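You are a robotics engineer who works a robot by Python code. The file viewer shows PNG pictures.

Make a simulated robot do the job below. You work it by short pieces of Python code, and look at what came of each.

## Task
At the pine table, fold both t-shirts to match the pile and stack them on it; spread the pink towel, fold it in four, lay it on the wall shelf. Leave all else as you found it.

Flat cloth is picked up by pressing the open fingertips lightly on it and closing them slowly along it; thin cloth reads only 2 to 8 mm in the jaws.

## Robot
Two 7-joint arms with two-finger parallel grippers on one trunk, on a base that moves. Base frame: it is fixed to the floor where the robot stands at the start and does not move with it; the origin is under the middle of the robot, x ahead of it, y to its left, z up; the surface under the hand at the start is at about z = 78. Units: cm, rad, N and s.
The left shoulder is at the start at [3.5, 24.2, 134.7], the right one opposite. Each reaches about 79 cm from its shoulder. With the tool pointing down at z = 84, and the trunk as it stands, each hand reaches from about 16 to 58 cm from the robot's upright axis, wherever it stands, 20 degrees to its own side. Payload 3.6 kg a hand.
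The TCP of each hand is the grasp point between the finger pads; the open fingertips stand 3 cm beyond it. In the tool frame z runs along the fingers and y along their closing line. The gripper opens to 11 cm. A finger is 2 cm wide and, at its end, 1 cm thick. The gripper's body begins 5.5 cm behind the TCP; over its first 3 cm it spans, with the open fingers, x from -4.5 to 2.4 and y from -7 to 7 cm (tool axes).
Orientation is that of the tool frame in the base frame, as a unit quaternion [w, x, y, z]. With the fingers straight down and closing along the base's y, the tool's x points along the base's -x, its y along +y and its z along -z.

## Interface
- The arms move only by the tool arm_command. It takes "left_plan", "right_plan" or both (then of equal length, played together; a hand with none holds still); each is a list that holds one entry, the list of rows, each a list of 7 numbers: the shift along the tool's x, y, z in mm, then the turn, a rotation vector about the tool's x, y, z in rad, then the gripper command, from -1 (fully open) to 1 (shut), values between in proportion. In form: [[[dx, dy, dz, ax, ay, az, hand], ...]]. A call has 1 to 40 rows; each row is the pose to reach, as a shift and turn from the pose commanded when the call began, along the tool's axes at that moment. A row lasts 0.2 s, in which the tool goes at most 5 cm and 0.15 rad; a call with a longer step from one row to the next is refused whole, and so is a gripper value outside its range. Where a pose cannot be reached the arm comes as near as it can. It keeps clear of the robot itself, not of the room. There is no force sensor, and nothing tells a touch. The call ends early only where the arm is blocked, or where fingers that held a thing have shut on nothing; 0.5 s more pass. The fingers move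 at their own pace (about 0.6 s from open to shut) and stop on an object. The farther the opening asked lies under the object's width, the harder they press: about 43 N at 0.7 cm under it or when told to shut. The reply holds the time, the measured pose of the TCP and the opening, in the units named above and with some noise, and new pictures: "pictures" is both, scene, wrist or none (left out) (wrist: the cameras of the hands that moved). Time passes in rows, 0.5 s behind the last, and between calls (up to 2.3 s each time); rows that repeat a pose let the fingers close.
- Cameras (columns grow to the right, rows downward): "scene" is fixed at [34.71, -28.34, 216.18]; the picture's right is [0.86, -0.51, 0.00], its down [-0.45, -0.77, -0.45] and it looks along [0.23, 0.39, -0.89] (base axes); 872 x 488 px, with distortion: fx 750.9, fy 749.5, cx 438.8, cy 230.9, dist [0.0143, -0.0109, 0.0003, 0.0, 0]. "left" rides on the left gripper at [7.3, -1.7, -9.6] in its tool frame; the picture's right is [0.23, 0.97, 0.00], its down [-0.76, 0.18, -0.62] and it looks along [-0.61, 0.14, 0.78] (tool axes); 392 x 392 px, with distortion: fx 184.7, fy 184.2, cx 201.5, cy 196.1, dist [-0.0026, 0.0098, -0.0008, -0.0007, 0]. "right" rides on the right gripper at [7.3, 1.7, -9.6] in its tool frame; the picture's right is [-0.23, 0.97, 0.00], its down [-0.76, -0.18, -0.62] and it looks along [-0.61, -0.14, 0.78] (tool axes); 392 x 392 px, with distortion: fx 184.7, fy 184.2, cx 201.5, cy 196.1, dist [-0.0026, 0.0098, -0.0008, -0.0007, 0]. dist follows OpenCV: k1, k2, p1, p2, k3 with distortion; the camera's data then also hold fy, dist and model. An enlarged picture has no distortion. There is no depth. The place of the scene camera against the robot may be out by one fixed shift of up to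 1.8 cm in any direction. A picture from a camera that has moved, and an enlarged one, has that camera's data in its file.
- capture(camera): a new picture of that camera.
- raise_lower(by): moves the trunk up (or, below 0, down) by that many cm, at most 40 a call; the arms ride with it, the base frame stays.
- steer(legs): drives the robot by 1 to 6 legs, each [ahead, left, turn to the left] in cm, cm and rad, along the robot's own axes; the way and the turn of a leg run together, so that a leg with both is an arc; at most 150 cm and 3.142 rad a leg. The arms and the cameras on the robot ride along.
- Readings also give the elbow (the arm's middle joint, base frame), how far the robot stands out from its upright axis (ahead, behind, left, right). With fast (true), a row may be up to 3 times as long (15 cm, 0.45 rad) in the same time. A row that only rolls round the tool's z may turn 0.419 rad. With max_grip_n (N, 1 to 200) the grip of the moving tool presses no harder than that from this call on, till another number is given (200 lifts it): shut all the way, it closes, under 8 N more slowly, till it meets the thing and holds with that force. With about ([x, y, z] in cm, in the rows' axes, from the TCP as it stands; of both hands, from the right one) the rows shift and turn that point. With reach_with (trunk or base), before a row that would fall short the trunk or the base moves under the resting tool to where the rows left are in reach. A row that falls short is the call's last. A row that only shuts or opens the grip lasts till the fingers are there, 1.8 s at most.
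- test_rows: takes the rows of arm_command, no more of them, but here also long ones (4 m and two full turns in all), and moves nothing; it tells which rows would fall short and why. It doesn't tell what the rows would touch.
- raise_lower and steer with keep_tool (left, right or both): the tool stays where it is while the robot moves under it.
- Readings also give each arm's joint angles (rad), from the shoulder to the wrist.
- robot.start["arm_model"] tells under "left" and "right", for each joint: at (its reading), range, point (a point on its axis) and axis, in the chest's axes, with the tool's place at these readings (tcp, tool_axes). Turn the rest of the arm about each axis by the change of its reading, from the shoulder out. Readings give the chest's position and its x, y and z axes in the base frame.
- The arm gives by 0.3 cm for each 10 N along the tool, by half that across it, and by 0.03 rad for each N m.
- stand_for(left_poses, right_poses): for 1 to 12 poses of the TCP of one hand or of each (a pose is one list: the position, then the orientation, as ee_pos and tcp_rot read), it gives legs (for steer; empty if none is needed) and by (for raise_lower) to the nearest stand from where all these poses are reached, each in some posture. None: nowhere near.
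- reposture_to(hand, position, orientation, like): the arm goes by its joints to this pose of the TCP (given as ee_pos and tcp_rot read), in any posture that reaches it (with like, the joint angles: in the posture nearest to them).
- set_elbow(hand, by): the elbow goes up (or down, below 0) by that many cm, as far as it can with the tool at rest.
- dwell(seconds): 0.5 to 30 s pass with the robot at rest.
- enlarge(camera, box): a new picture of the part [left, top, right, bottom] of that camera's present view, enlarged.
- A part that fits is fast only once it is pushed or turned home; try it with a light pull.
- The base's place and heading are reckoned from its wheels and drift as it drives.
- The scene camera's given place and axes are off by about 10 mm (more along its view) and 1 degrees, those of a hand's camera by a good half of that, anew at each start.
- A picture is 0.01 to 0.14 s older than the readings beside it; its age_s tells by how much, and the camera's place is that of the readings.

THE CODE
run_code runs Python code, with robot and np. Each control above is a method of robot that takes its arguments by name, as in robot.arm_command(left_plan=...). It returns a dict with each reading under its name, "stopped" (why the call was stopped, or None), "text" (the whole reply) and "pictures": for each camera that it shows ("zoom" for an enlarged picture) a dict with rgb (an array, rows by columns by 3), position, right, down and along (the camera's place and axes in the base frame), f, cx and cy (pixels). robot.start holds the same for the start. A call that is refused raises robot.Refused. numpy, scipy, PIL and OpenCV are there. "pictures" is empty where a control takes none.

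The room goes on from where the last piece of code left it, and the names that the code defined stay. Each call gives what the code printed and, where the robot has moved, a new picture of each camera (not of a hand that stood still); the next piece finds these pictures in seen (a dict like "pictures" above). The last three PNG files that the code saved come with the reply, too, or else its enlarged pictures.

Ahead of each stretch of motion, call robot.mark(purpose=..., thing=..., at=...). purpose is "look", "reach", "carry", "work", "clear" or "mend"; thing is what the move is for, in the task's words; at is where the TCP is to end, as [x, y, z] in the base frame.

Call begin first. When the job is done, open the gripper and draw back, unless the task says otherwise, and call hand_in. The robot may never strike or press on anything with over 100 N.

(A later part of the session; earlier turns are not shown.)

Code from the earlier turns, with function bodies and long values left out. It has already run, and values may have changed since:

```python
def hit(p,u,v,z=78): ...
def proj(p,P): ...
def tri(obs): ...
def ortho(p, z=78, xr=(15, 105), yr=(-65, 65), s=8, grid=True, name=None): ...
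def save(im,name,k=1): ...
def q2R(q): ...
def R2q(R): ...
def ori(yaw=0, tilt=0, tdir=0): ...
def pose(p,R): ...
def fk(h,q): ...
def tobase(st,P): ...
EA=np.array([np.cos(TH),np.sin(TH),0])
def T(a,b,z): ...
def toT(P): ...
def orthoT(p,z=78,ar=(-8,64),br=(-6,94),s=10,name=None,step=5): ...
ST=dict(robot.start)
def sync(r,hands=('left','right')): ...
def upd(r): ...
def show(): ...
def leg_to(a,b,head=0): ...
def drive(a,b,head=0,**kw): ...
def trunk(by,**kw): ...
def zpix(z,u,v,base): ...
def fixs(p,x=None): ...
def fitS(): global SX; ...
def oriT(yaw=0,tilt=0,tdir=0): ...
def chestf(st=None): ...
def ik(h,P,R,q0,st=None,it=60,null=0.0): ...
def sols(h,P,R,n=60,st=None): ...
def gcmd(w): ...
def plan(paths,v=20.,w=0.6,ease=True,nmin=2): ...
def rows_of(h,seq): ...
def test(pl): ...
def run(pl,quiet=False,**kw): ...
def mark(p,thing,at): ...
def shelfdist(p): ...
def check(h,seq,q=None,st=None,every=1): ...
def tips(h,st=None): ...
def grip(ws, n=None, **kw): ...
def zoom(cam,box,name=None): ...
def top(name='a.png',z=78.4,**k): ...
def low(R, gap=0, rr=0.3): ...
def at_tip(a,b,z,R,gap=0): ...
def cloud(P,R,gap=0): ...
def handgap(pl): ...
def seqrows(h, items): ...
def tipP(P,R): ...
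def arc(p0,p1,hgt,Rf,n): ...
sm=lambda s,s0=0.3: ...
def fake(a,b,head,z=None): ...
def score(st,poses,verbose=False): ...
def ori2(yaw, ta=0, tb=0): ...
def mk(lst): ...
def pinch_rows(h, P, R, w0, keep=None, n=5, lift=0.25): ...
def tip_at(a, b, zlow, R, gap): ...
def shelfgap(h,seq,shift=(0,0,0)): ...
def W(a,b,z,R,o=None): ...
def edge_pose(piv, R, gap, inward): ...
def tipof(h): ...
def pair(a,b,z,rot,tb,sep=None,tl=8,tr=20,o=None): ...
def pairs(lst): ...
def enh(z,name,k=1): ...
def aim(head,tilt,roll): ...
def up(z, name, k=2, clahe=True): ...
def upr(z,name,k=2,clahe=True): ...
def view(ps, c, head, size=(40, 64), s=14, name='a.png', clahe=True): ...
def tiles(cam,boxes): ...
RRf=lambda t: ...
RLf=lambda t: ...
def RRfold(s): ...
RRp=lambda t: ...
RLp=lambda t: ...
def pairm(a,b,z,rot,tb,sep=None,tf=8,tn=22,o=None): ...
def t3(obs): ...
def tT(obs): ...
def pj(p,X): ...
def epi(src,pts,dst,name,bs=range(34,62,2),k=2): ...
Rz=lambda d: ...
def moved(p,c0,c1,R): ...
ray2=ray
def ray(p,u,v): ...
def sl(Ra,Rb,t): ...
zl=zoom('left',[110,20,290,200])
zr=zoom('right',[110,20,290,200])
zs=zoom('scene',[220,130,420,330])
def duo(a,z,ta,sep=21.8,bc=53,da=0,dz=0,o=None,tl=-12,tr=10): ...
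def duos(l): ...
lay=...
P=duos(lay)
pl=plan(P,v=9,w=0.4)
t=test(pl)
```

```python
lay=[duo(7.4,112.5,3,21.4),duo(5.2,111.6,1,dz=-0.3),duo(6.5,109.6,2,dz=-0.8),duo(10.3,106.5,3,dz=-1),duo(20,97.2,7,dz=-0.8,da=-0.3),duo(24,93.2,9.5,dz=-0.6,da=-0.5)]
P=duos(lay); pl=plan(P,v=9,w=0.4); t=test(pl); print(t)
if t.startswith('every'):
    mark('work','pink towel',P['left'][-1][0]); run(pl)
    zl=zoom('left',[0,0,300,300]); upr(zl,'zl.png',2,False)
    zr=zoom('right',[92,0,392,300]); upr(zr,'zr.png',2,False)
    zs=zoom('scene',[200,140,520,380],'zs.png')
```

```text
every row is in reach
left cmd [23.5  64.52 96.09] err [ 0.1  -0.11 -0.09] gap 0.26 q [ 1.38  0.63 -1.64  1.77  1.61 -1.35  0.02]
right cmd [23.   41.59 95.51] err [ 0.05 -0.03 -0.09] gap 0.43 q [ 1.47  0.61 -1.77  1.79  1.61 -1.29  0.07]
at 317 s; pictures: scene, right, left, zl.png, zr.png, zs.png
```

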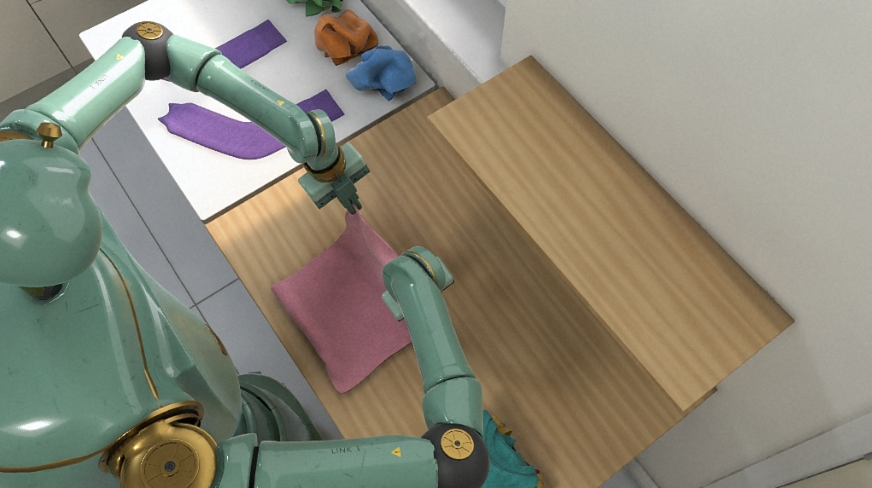

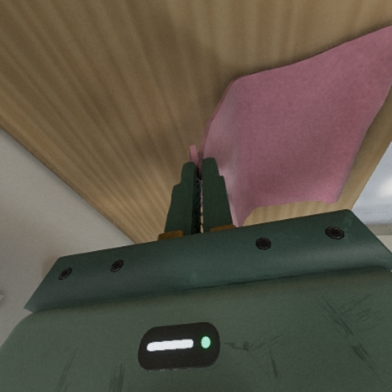

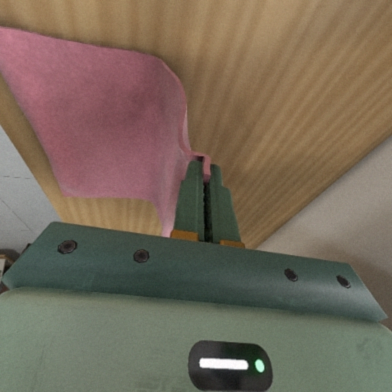

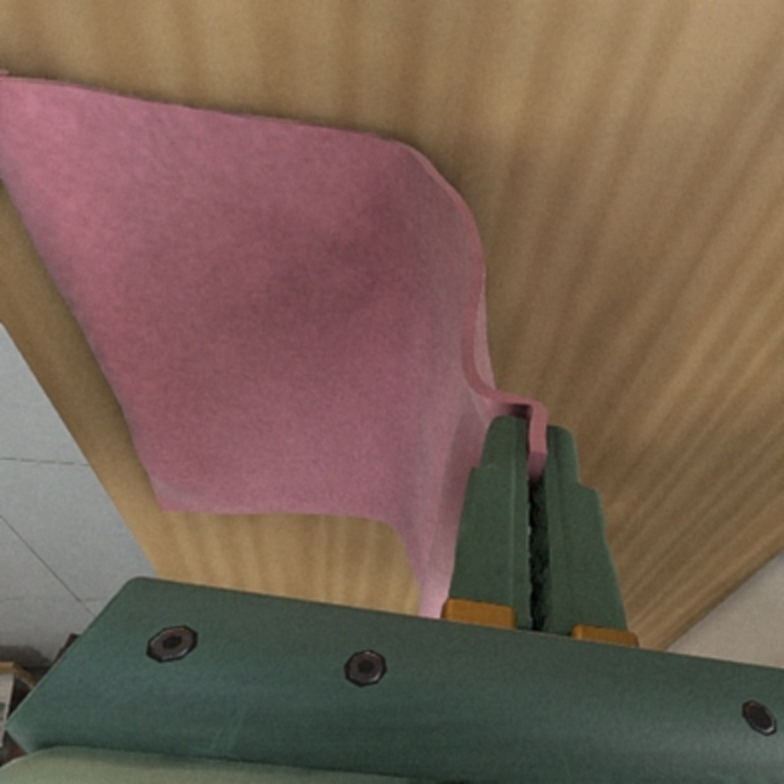

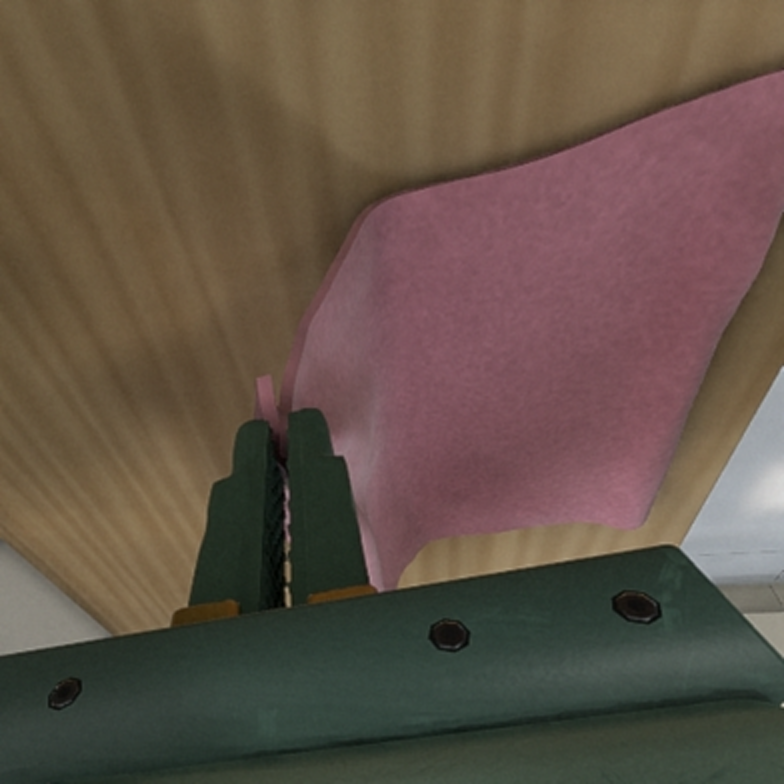

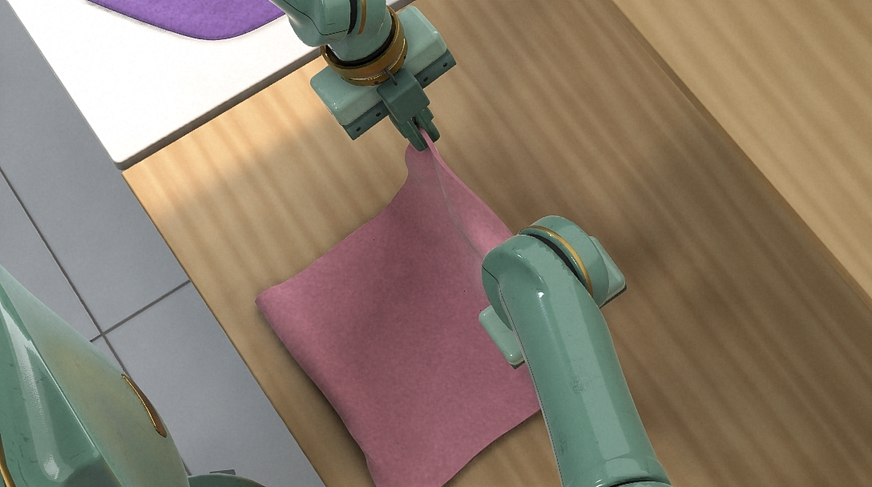

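```python
zs=zoom('scene',[250,265,390,405]); upr(zs,'zs.png',2,True)
zl=zoom('left',[0,0,100,100]); upr(zl,'zl.png',2,True)
zr=zoom('right',[292,0,392,100]); upr(zr,'zr.png',2,True)
```

```text
at 317 s; pictures: zs.png, zl.png, zr.png
```

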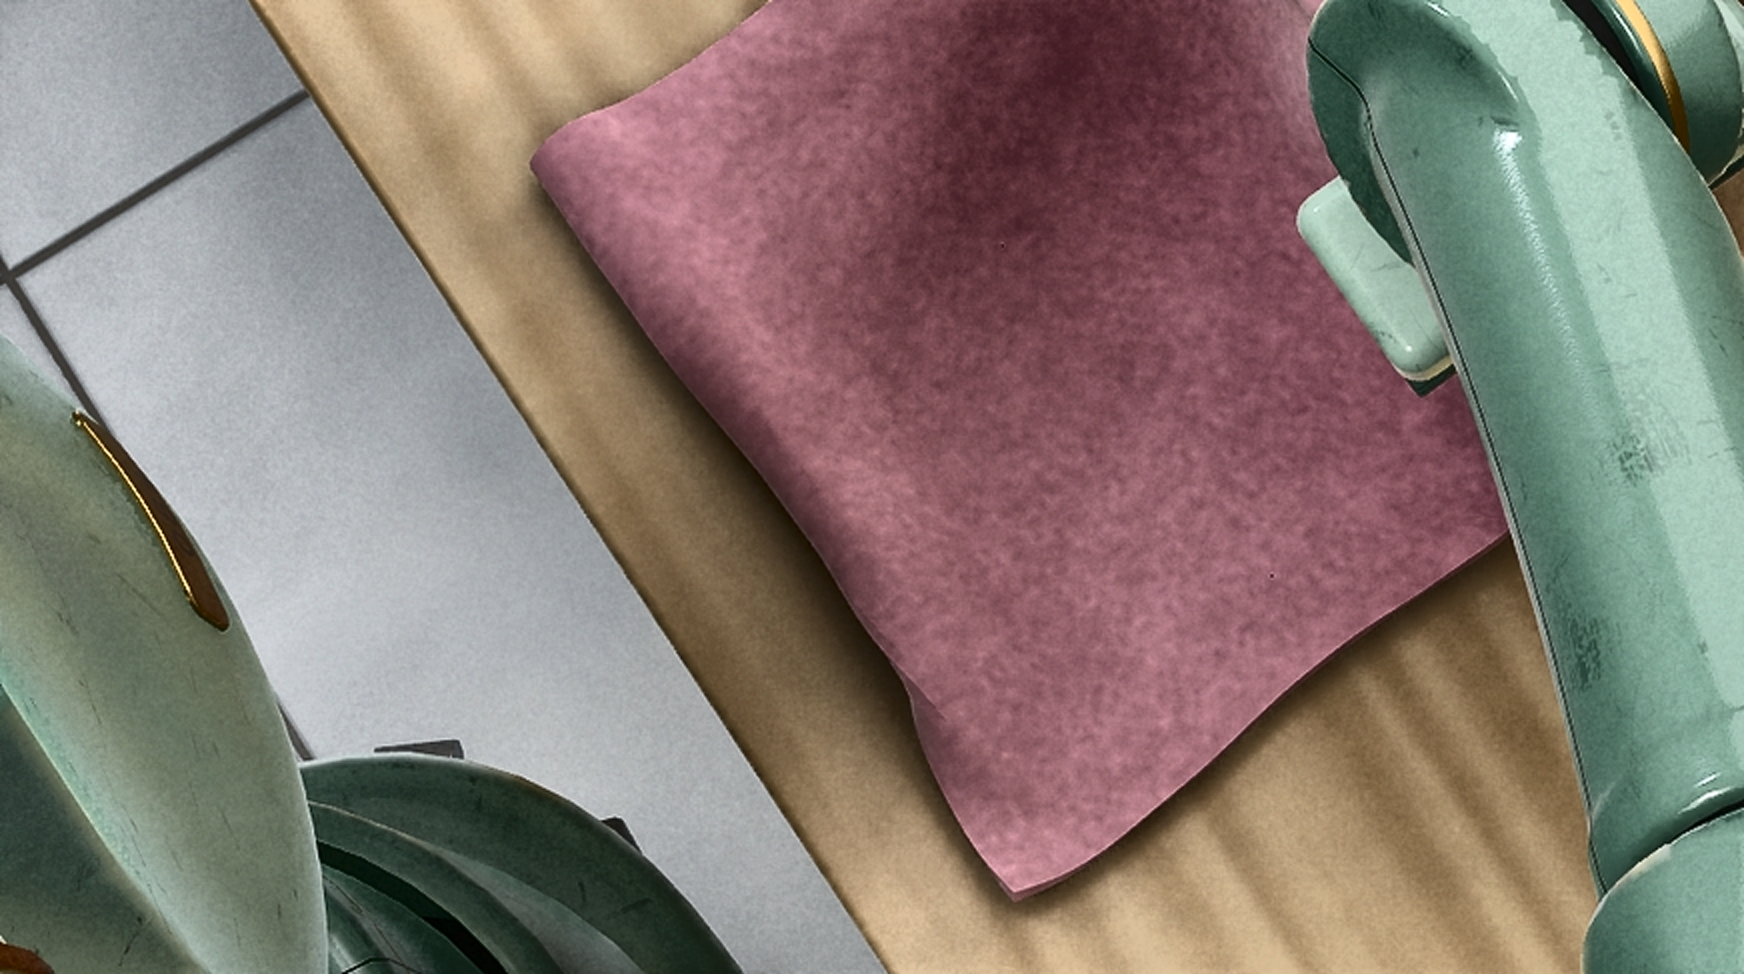

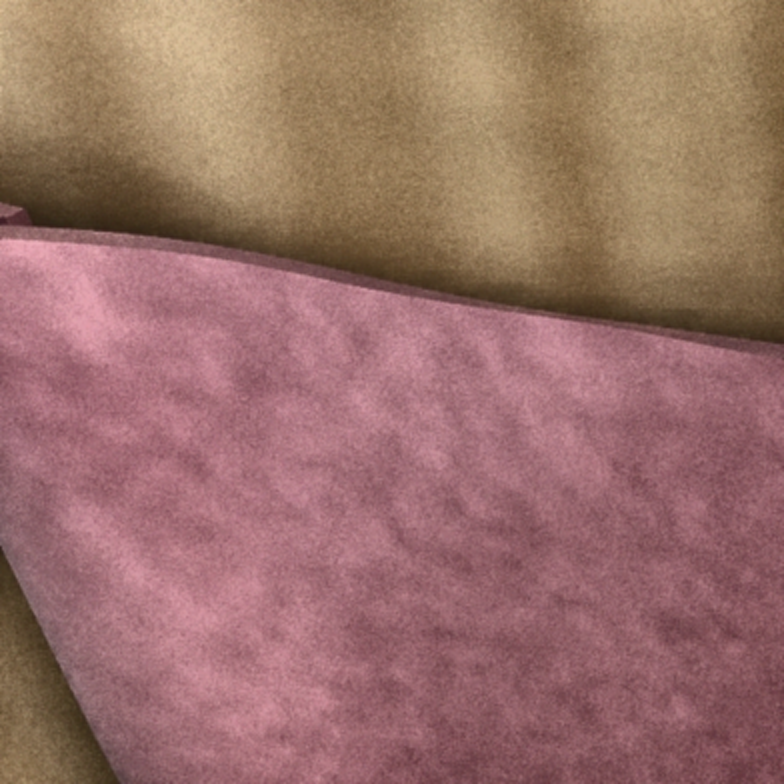

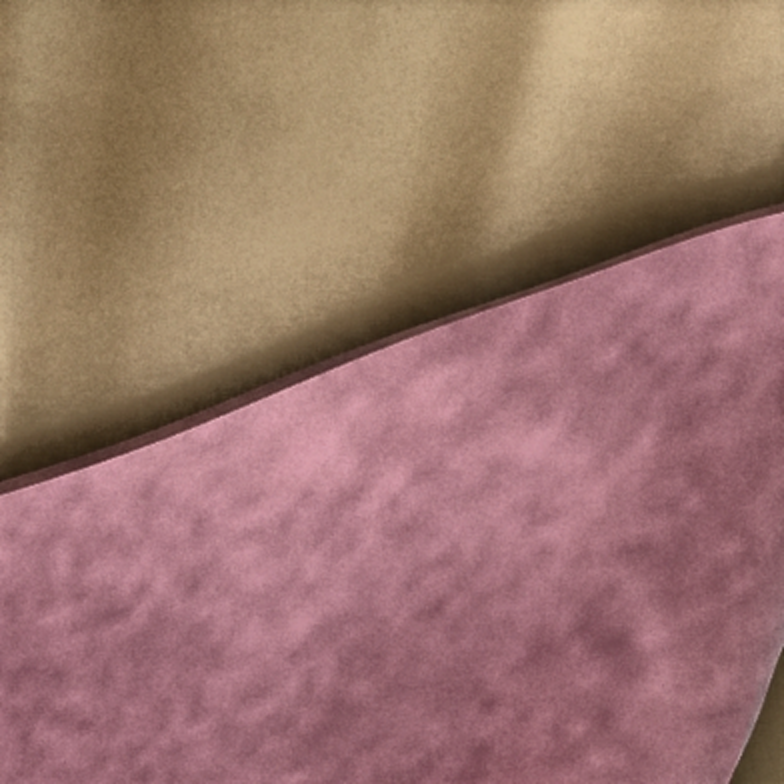

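```python
zs0=zoom('scene',[200,140,520,400])
lay=[duo(30.5,92.6,18,dz=-0.4,da=-0.7)]
P=duos(lay); pl=plan(P,v=6,w=0.4); t=test(pl); sg=[shelfgap(h,pl[h]) for h in pl]; print(t,sg)
if t.startswith('every') and min(sg)>2.5:
    mark('mend','pink towel',P['left'][-1][0]); run(pl)
    zs=zoom('scene',[200,140,520,400],'zs.png')
    orthoT(zs0,78.3,(-4,46),(32,76),16,'o1.png',2);orthoT(zs,78.3,(-4,46),(32,76),16,'o2.png',2)
```

```text
every row is in reach [6.1, 6.7]
left cmd [29.57 64.49 95.39] err [ 0.07 -0.05 -0.08] gap 0.26 q [ 1.34  0.56 -1.6   1.6   1.45 -1.24 -0.07]
right cmd [28.87 41.6  95.01] err [-0.04  0.   -0.12] gap 0.43 q [ 1.43  0.56 -1.74  1.64  1.44 -1.21  0.02]
at 319 s; pictures: scene, right, left, zs.png, o1.png, o2.png
```

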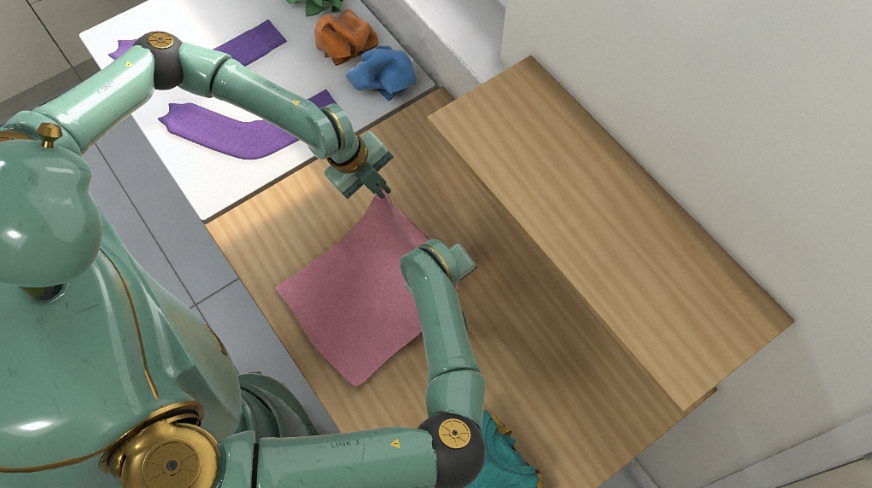

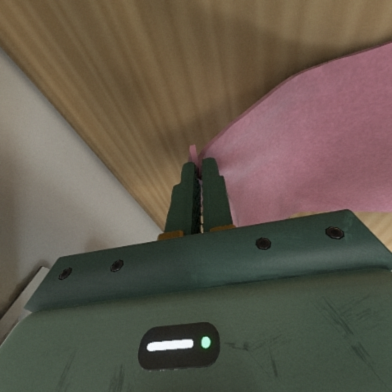

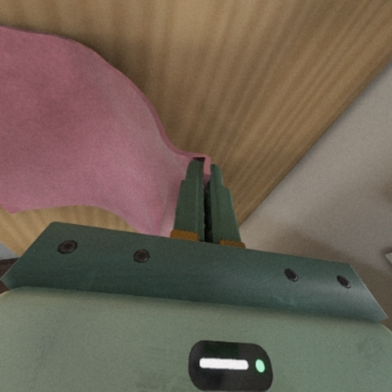

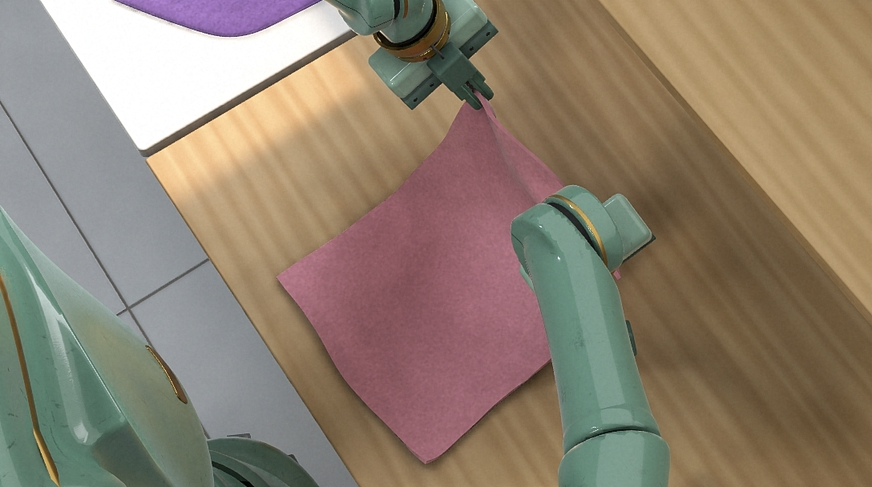

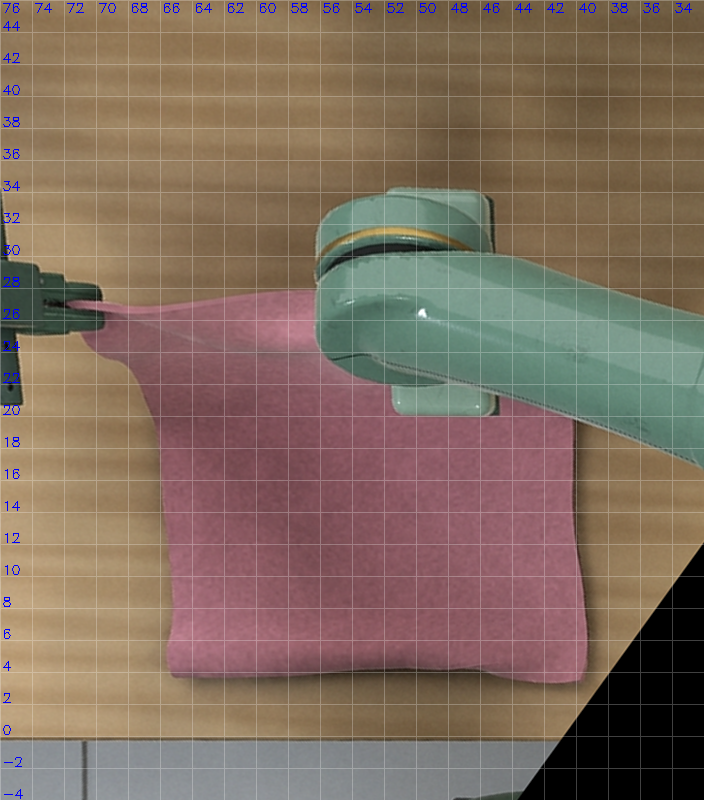

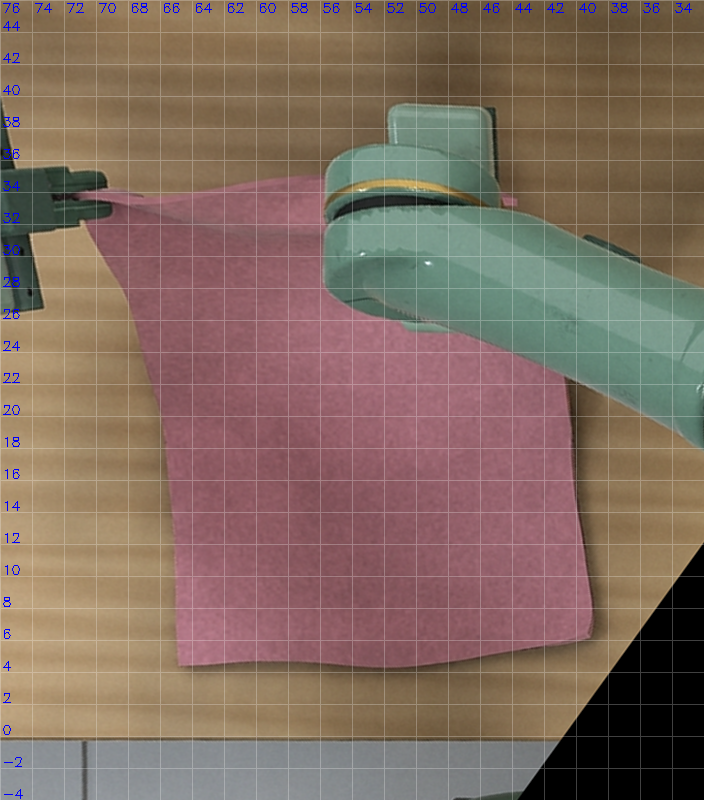

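```python
zs=zoom('scene',[290,325,430,403]); upr(zs,'zs.png',2,True)
zl=zoom('left',[0,150,100,250]); upr(zl,'zl.png',2,True)
```

```text
at 319 s; pictures: zs.png, zl.png
```

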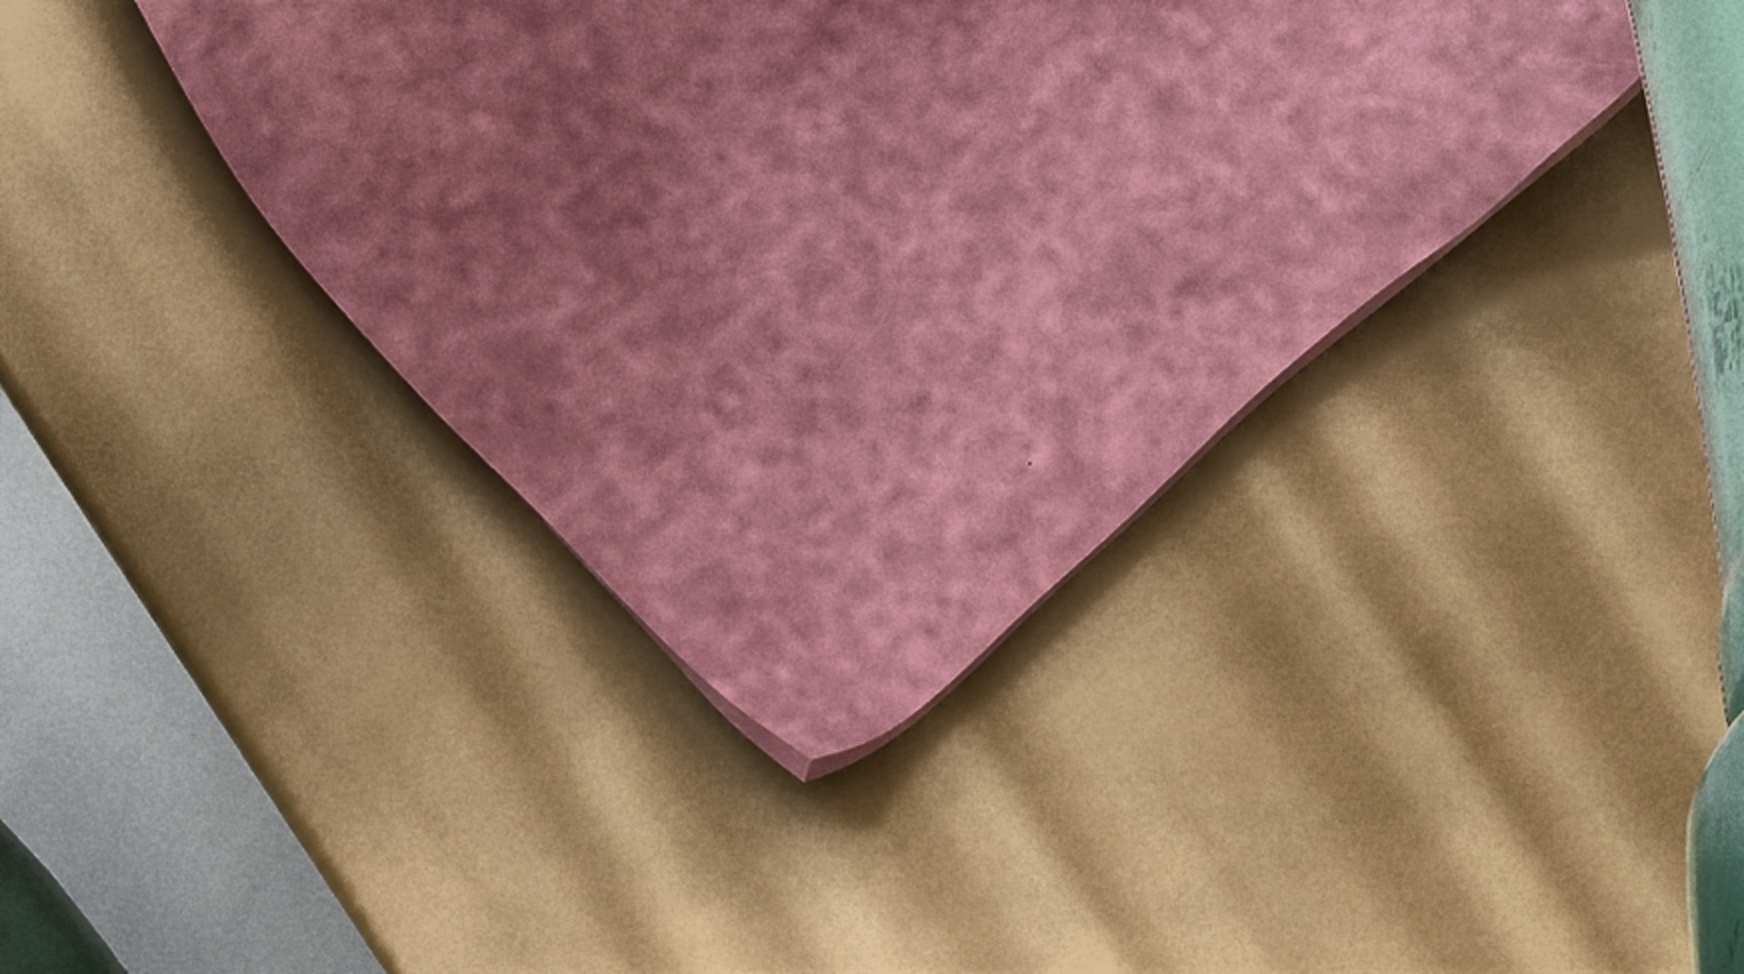

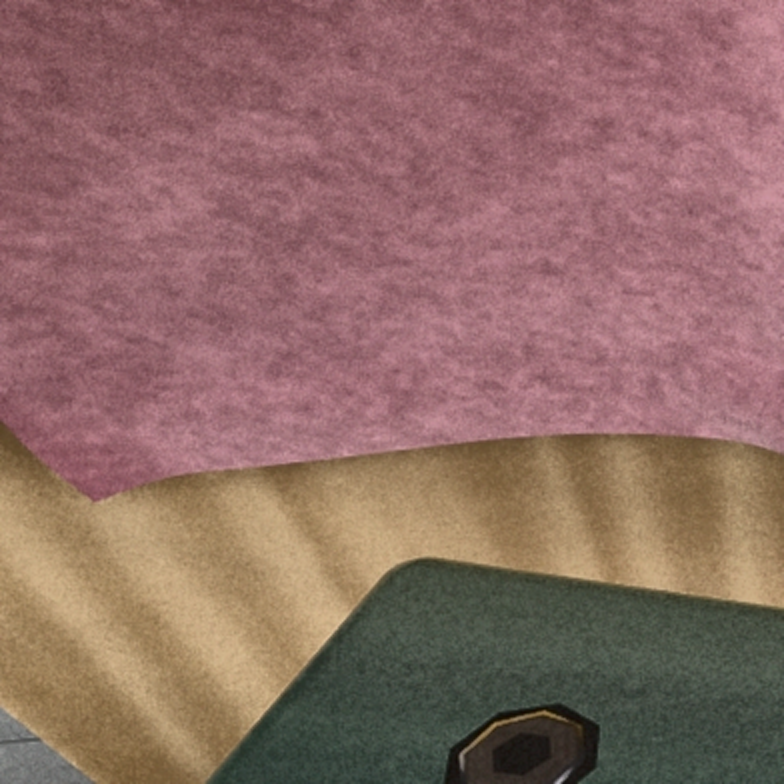

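```python
lay=[duo(34.6,87,19,dz=-0.3,da=-1.2),duo(37.6,82,20,da=-1.8),duo(39.2,79.4,21,da=-2.1)]
P=duos(lay); pl=plan(P,v=7,w=0.4); t=test(pl); sg=[shelfgap(h,pl[h]) for h in pl]; print(t,sg)
rel=[duo(40.2,79.9,22,da=-1.9,o=2.2),duo(41.6,81,24,da=-1.6,o=5),duo(41.4,84,24,da=-1.2,o=6),duo(39.5,88,22,da=0,o=6)]
for h,k in (('left',0),('right',1)):
    seq=[(w[k][0],w[k][1],0) for w in lay+rel]; check(h,seq,every=1); print(shelfgap(h,seq))
```

```text
every row is in reach [5.9, 6.6]
l [33.62 64.49 89.77] err 0.0 [ 1.23  0.44 -1.56  1.3   1.39 -1.11 -0.28] marg 0.84 elb [  7.89  87.93 115.58] shelf 13.4
l [36.57 64.49 84.76] err 0.0 [ 1.14  0.3  -1.51  0.96  1.37 -0.97 -0.51] marg 0.70 elb [  7.95  83.56 112.84] shelf 13.8
l [38.12 64.48 82.14] err 0.0 [ 1.1   0.18 -1.46  0.72  1.38 -0.88 -0.7 ] marg 0.58 elb [  7.85  80.07 111.58] shelf 15.0
l [39.08 64.48 82.62] err 0.0 [ 1.11  0.16 -1.43  0.67  1.38 -0.87 -0.74] marg 0.56 elb [  8.02  79.28 111.74] shelf 14.4
l [40.38 64.47 83.68] err 0.0 [ 1.12  0.14 -1.41  0.63  1.36 -0.86 -0.76] marg 0.54 elb [  8.29  78.72 112.14] shelf 13.5
l [40.18 64.47 86.68] err 0.0 [ 1.15  0.22 -1.41  0.82  1.33 -0.95 -0.61] marg 0.63 elb [  8.54  81.38 113.13] shelf 11.5
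l [38.38 64.48 90.72] err 0.0 [ 1.19  0.34 -1.4   1.07  1.36 -1.12 -0.45] marg 0.74 elb [  8.51  84.78 114.56] shelf 10.3
4.9
r [32.42 41.61 89.49] err 0.0 [ 1.29  0.46 -1.68  1.37  1.37 -1.09 -0.17] marg 0.86 elb [  8.72  17.6  116.97] shelf 12.6
r [34.77 41.61 84.78] err 0.0 [ 1.19  0.35 -1.62  1.11  1.32 -0.98 -0.34] marg 0.76 elb [  8.44  20.8  113.84] shelf 13.1
r [36.02 41.61 82.16] err 0.0 [ 1.13  0.28 -1.58  0.93  1.3  -0.91 -0.46] marg 0.68 elb [  8.1   23.14 112.11] shelf 14.4
r [37.18 41.62 82.64] err 0.0 [ 1.12  0.25 -1.54  0.88  1.3  -0.9  -0.51] marg 0.66 elb [  8.2   23.87 112.05] shelf 13.6
r [38.78 41.62 83.7 ] err 0.0 [ 1.13  0.23 -1.5   0.83  1.28 -0.89 -0.54] marg 0.63 elb [  8.47  24.6  112.3 ] shelf 12.4
r [38.98 41.62 86.7 ] err 0.0 [ 1.16  0.28 -1.48  0.94  1.28 -0.99 -0.47] marg 0.68 elb [  8.8   23.06 113.42] shelf 9.9
r [38.38 41.62 90.74] err 0.0 [ 1.21  0.34 -1.44  1.08  1.35 -1.14 -0.39] marg 0.74 elb [  9.15  21.2  115.07] shelf 7.5
2.1
at 319 s; pictures: scene
```

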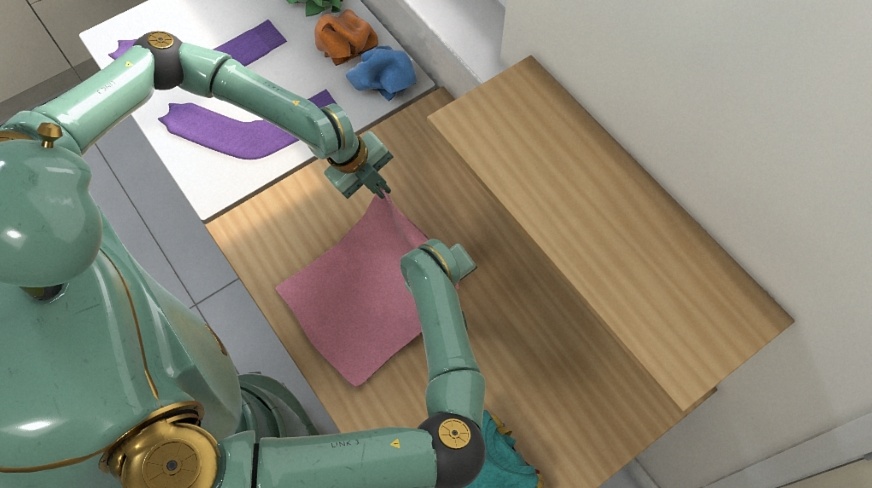

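```python
mark('work','pink towel',P['left'][-1][0]); r=run(pl)
if not ST['stopped']:
    rel=[duo(40.2,79.9,22,da=-1.9,o=2.2),duo(41.6,81,24,da=-1.6,o=5),duo(41.5,83,24,da=-1.2,o=6),duo(40.5,85,24,da=-0.5,o=6)]
    P=duos(rel); pl=plan(P,v=5,w=0.4); t=test(pl); sg=[shelfgap(h,pl[h]) for h in pl]; print(t,sg)
    if t.startswith('every') and min(sg)>2.7:
        mark('clear','pink towel',P['left'][-1][0]); run(pl)
zl=zoom('left',[0,0,330,330]); upr(zl,'zl.png',2,False)
zr=zoom('right',[62,0,392,330]); upr(zr,'zr.png',2,False)
zs=zoom('scene',[240,170,600,400],'zs.png')
```

```text
left cmd [38.12 64.48 82.14] err [ 0.16 -0.03 -0.04] gap 0.26 q [ 1.12  0.17 -1.51  0.69  1.44 -0.86 -0.73]
right cmd [36.02 41.61 82.16] err [-0.09 -0.05  0.02] gap 0.43 q [ 1.18  0.28 -1.69  0.94  1.36 -0.85 -0.44]
every row is in reach [6.0, 4.0]
left cmd [39.28 64.47 87.68] err [ 0.17 -0.13 -0.18] gap 6.07 q [ 1.22  0.28 -1.57  0.93  1.38 -0.92 -0.51]
right cmd [38.78 41.62 87.7 ] err [-0.03 -0.12 -0.13] gap 6.02 q [ 1.28  0.3  -1.7   1.    1.39 -0.91 -0.4 ]
at 325 s; pictures: scene, right, left, zl.png, zr.png, zs.png
```

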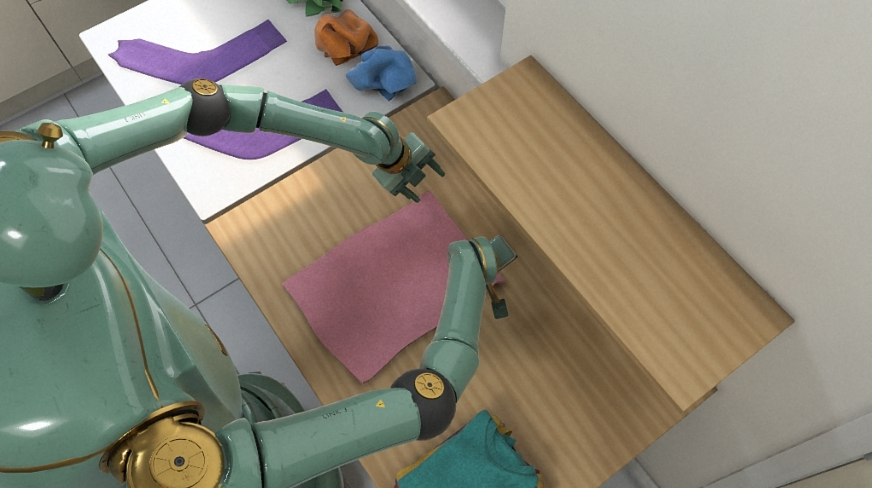

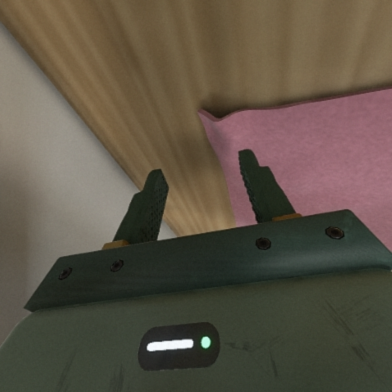

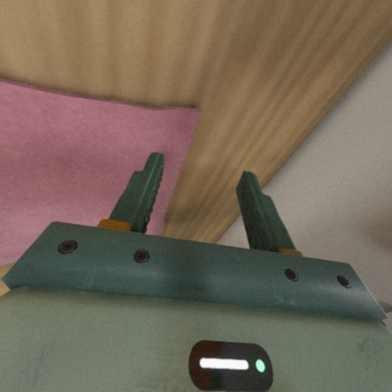

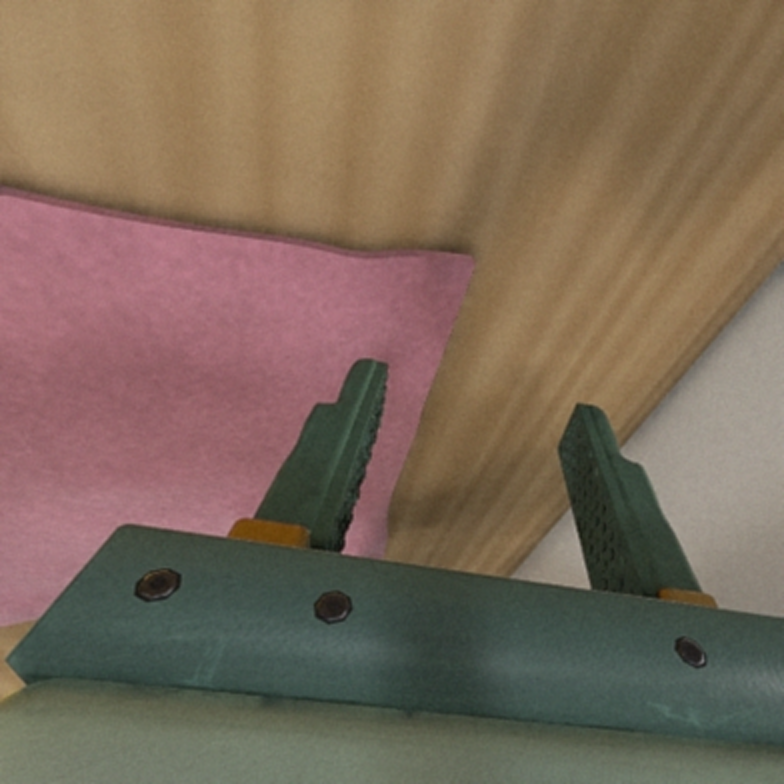

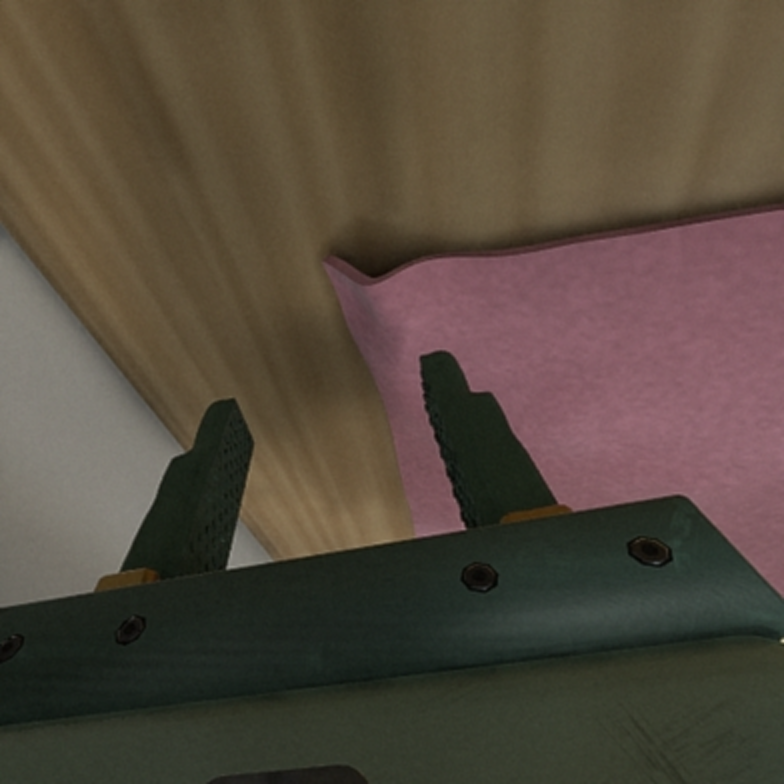

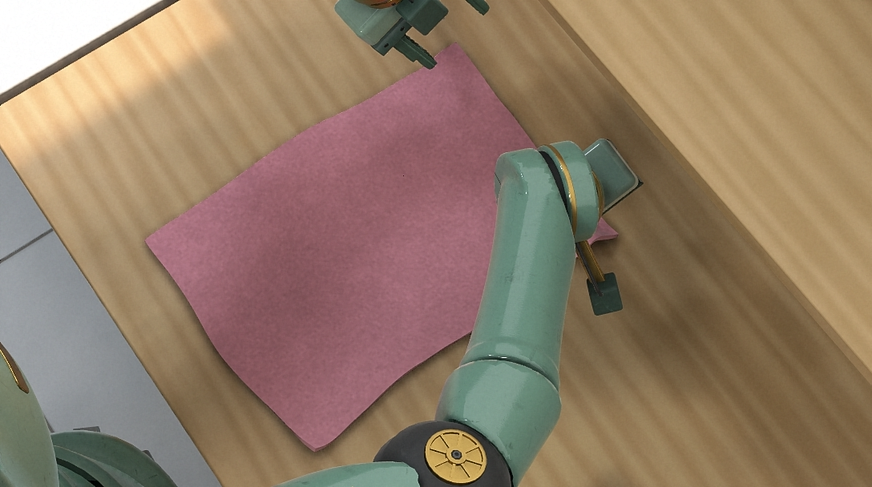

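```python
zs=zoom('scene',[240,170,600,400]); zl=zoom('left',[0,0,330,330]); zr=zoom('right',[62,0,392,330])
orthoT(zs,78.3,(0,48),(32,72),18,'o1.png',2)
orthoT(zl,78.3,(24,48),(48,72),30,'o2.png',1)
orthoT(zr,78.3,(24,48),(34,58),30,'o3.png',1)
print(toT(np.array(zl['position'])),toT(np.array(zr['position'])))
```

```text
[34.03 73.15 93.85] [33.32 32.99 94.36]
at 325 s; pictures: o1.png, o2.png, o3.png
```

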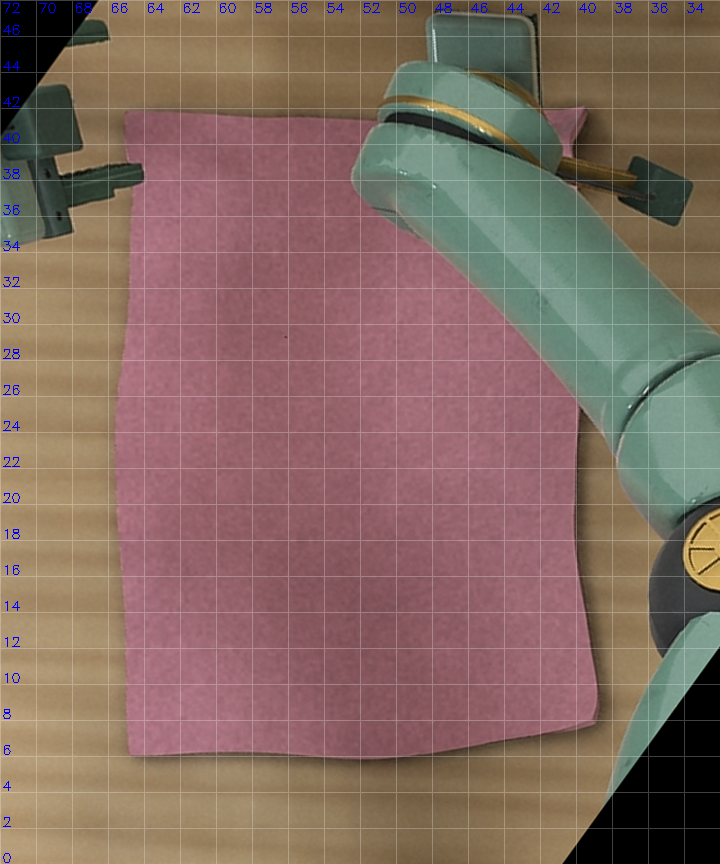

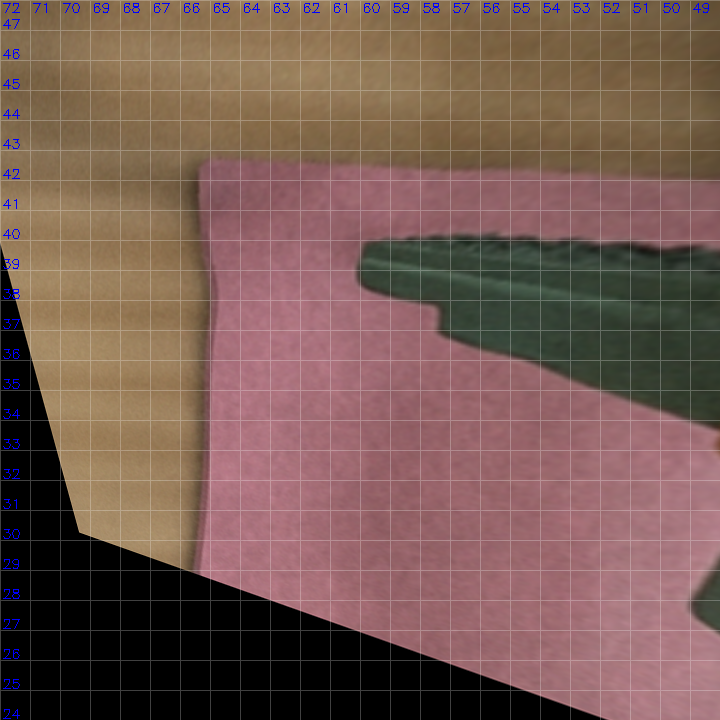

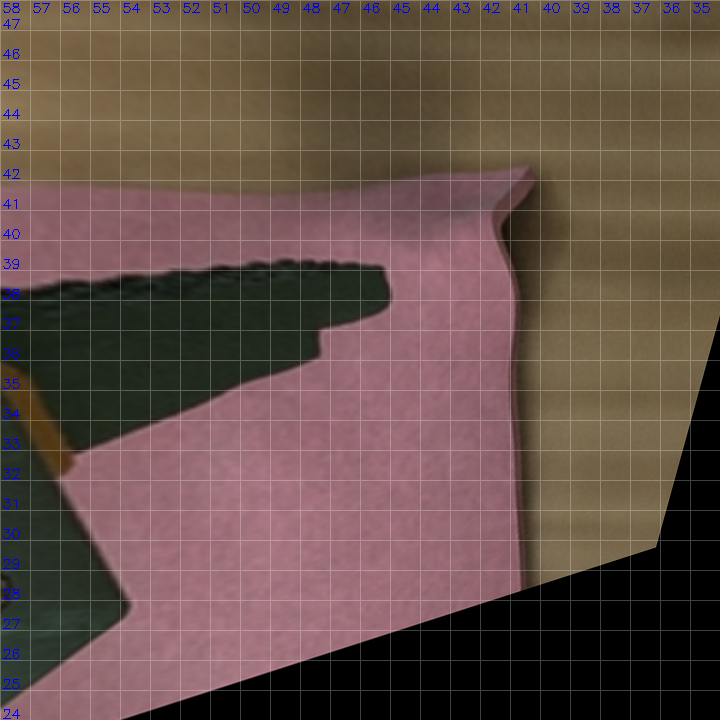

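```python
RLp=ori2(-90,-4,-10); RRp=ori2(90,-4,10)
PL=edge_pose(T(39.0,63.7,78.25),RLp,4.2,-EA); PR=edge_pose(T(38.6,42.1,78.05),RRp,4.2,-EA)
print(toT(PL),toT(PR))
for z in (114,111,108):
    st=fake(-23.5,53,0,z); print(z,st['chest position'])
    ws=[duo(40.5,85,24,da=-0.5),((PL+[0,0,3],RLp),(PR+[0,0,3],RRp)),((PL,RLp),(PR,RRp)),duo(33,87,8),duo(24,95,8),duo(14,87,2),duo(8,80,-3),duo(4,80,-5)]
    print(score(st,{'left':[(w[0][0],w[0][1]) for w in ws],'right':[(w[1][0],w[1][1]) for w in ws]},verbose=(z==111)))
print([shelfgap('right',[(w[1][0],w[1][1],0)]) for w in ws])
```

```text
[41.3  64.19 81.17] [40.9  41.61 80.97]
114 [ 17.42  21.6  114.  ]
0.045125610429766816
111 [ 18.58  21.69 111.  ]
l [39.28 64.47 87.68] err 0.0 [ 1.38  0.51 -1.16  1.59  1.46 -1.63 -0.07] m 0.91 elb [ 13.15  89.97 100.12] shelf 11.4
l [41.3  64.19 84.17] err 0.0 [ 1.51  0.19 -1.19  0.81  1.95 -1.92 -0.4 ] m 0.46 elb [ 16.75  80.48 102.98] shelf 10.1
l [41.3  64.19 81.17] err 0.0 [ 1.47  0.17 -1.18  0.76  1.88 -1.85 -0.47] m 0.41 elb [ 16.45  79.73 101.61] shelf 12.6
l [32.58 64.52 89.91] err 0.0 [ 1.49  0.57 -1.22  1.69  1.9  -1.85  0.08] m 0.83 elb [ 13.34  91.58 103.11] shelf 11.3
l [23.58 64.52 97.91] err 0.0 [ 1.72  0.7  -1.28  2.06  2.15 -1.92  0.41] m 0.45 elb [ 12.18  95.14 109.36] shelf 19.0
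l [13.9  64.52 89.93] err 0.0 [ 1.55  0.78 -1.39  2.37  1.98 -1.79  0.56] m 0.15 elb [ 10.14  97.07 105.24] shelf 26.2
l [ 8.16 64.52 82.93] err 0.0 [ 1.35  0.79 -1.5   2.45  1.74 -1.73  0.58] m 0.06 elb [  8.17  97.38 100.35] shelf 31.5
l [ 4.26 64.52 82.92] err 2.4 [ 1.34  0.79 -1.56  2.51  1.72 -1.73  0.69] m -2.44 elb [  8.09  97.32 100.05] shelf 33.7
r [38.78 41.62 87.7 ] err 0.0 [ 1.39  0.5  -1.18  1.6   1.46 -1.67 -0.03] m 0.90 elb [ 13.32  16.13 100.38] shelf 9.4
r [40.9  41.61 83.97] err 0.0 [ 1.51  0.22 -1.19  0.85  1.95 -1.91 -0.38] m 0.50 elb [ 16.61  24.81 102.71] shelf 8.2
r [40.9  41.61 80.97] err 0.0 [ 1.46  0.19 -1.19  0.8   1.89 -1.85 -0.45] m 0.45 elb [ 16.3   25.52 101.31] shelf 10.9
r [32.58 41.58 89.93] err 0.0 [ 1.51  0.55 -1.25  1.68  1.9  -1.87  0.1 ] m 0.84 elb [ 13.7   14.82 103.62] shelf 8.7
r [23.58 41.58 97.93] err 0.0 [ 1.75  0.68 -1.32  2.05  2.17 -1.94  0.43] m 0.46 elb [ 12.55  11.34 110.08] shelf 17.6
r [13.9  41.58 89.95] err 0.0 [ 1.59  0.75 -1.43  2.36  1.99 -1.81  0.59] m 0.15 elb [ 10.82   9.54 106.  ] shelf 25.2
r [ 8.16 41.58 82.95] err 0.0 [ 1.39  0.76 -1.54  2.44  1.76 -1.75  0.63] m 0.07 elb [  9.13   9.33 100.99] shelf 30.6
r [ 4.26 41.58 82.94] err 1.9 [ 1.39  0.76 -1.6   2.51  1.74 -1.75  0.74] m -1.89 elb [  9.16   9.51 100.69] shelf 30.8
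-2.4448608259807356
108 [ 19.84  21.8  108.  ]
-7.408771240715717
[4.3, 2.3, 5.3, 3.3, 9.3, 19.7, 23.8, 26.9]
at 325 s; pictures: none, as the robot has not moved
```

```python
mark('reach','pink towel',PL)
r=trunk(-16.2,keep_tool='both'); print(r['stopped'],ST['chest position'],toT(tipof('left')),toT(tipof('right')),ST['stands out'])
P={'left':[(PL+[0,0,2.0],ori2(-90,2,-10),4.2),(PL+[0,0,0.1],RLp,4.2)],'right':[(PR+[0,0,2.0],ori2(90,2,10),4.2),(PR+[0,0,0.1],RRp,4.2)]}
pl=plan(P,v=5,w=0.45); t=test(pl); sg=[shelfgap(h,pl[h]) for h in pl]; print(t,sg)
check('right',pl['right'],every=3)
```

```text
None [18.33, 21.57, 111.43] [40.71 63.85 84.95] [39.99 41.99 84.93] [68.0, 32.0, 44.0, 45.0]
every row is in reach [2.9, 0.5]
r [38.99 41.54 87.38] err 0.0 [ 1.68  0.54 -1.61  1.56  1.57 -1.35 -0.04] marg 0.94 elb [ 14.61  15.38 107.66] shelf 9.0
r [40.34 41.59 85.29] err 0.0 [ 1.64  0.44 -1.56  1.31  1.8  -1.43 -0.25] marg 0.84 elb [ 15.65  18.24 106.56] shelf 7.5
r [40.9  41.61 82.88] err 0.0 [ 1.59  0.31 -1.5   0.99  1.99 -1.59 -0.42] marg 0.71 elb [ 16.51  22.22 104.98] shelf 8.8
r [40.9  41.61 81.07] err 0.0 [ 1.54  0.21 -1.43  0.78  2.04 -1.71 -0.51] marg 0.61 elb [ 16.72  25.19 103.68] shelf 10.5
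at 328 s; pictures: scene
```

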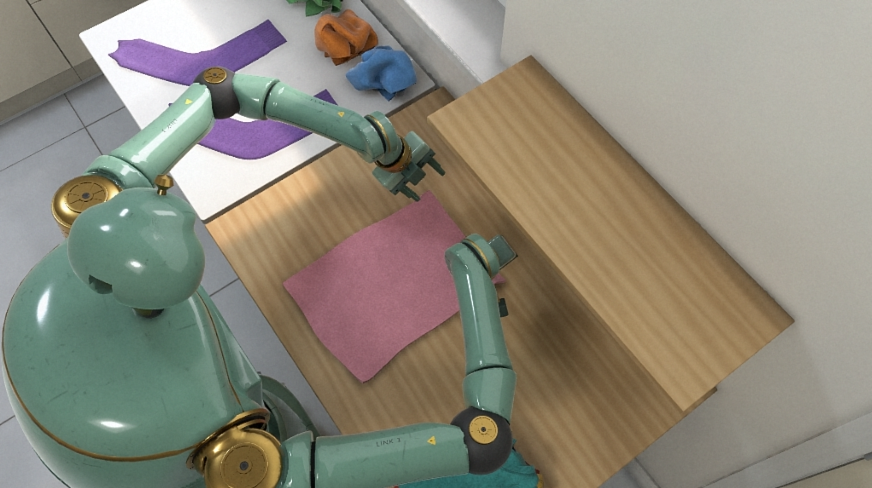

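```python
P={'left':[W(40.8,63.75,81.6,ori2(-90,21,-11),4.6),W(41,63.7,80,ori2(-90,7,-10),4.2),(PL+[0,0,1.0],ori2(-90,-2,-10),4.2),(PL+[0,0,0.1],RLp,4.2)],
   'right':[W(40.3,42.1,81.5,ori2(90,21,10),4.6),W(40.6,42.1,79.9,ori2(90,7,10),4.2),(PR+[0,0,1.0],ori2(90,-2,10),4.2),(PR+[0,0,0.1],RRp,4.2)]}
pl=plan(P,v=5,w=0.45); t=test(pl); sg=[shelfgap(h,pl[h]) for h in pl]; print(t,sg,[shelfgap('right',[x]) for x in pl['right']])
if t.startswith('every') and min(sg)>=2.7:
    mark('reach','pink towel',PL); run(pl)
    zl=zoom('left',[120,90,300,270]); upr(zl,'zl.png',2,False)
    zr=zoom('right',[110,90,290,270]); upr(zr,'zr.png',2,False)
```

```text
every row is in reach [4.0, 2.8] [4.1, 3.8, 3.6, 3.6, 3.0, 2.8, 3.2, 3.7, 4.1, 4.8, 5.2]
left cmd [41.3  64.19 81.27] err [-0.01 -0.04  0.39] gap 4.37 q [ 1.57  0.16 -1.46  0.7   2.08 -1.71 -0.55]
right cmd [40.9  41.61 81.07] err [-0.05  0.09  0.38] gap 4.2 q [ 1.59  0.22 -1.56  0.79  2.13 -1.65 -0.53]
at 331 s; pictures: scene, right, left, zl.png, zr.png
```

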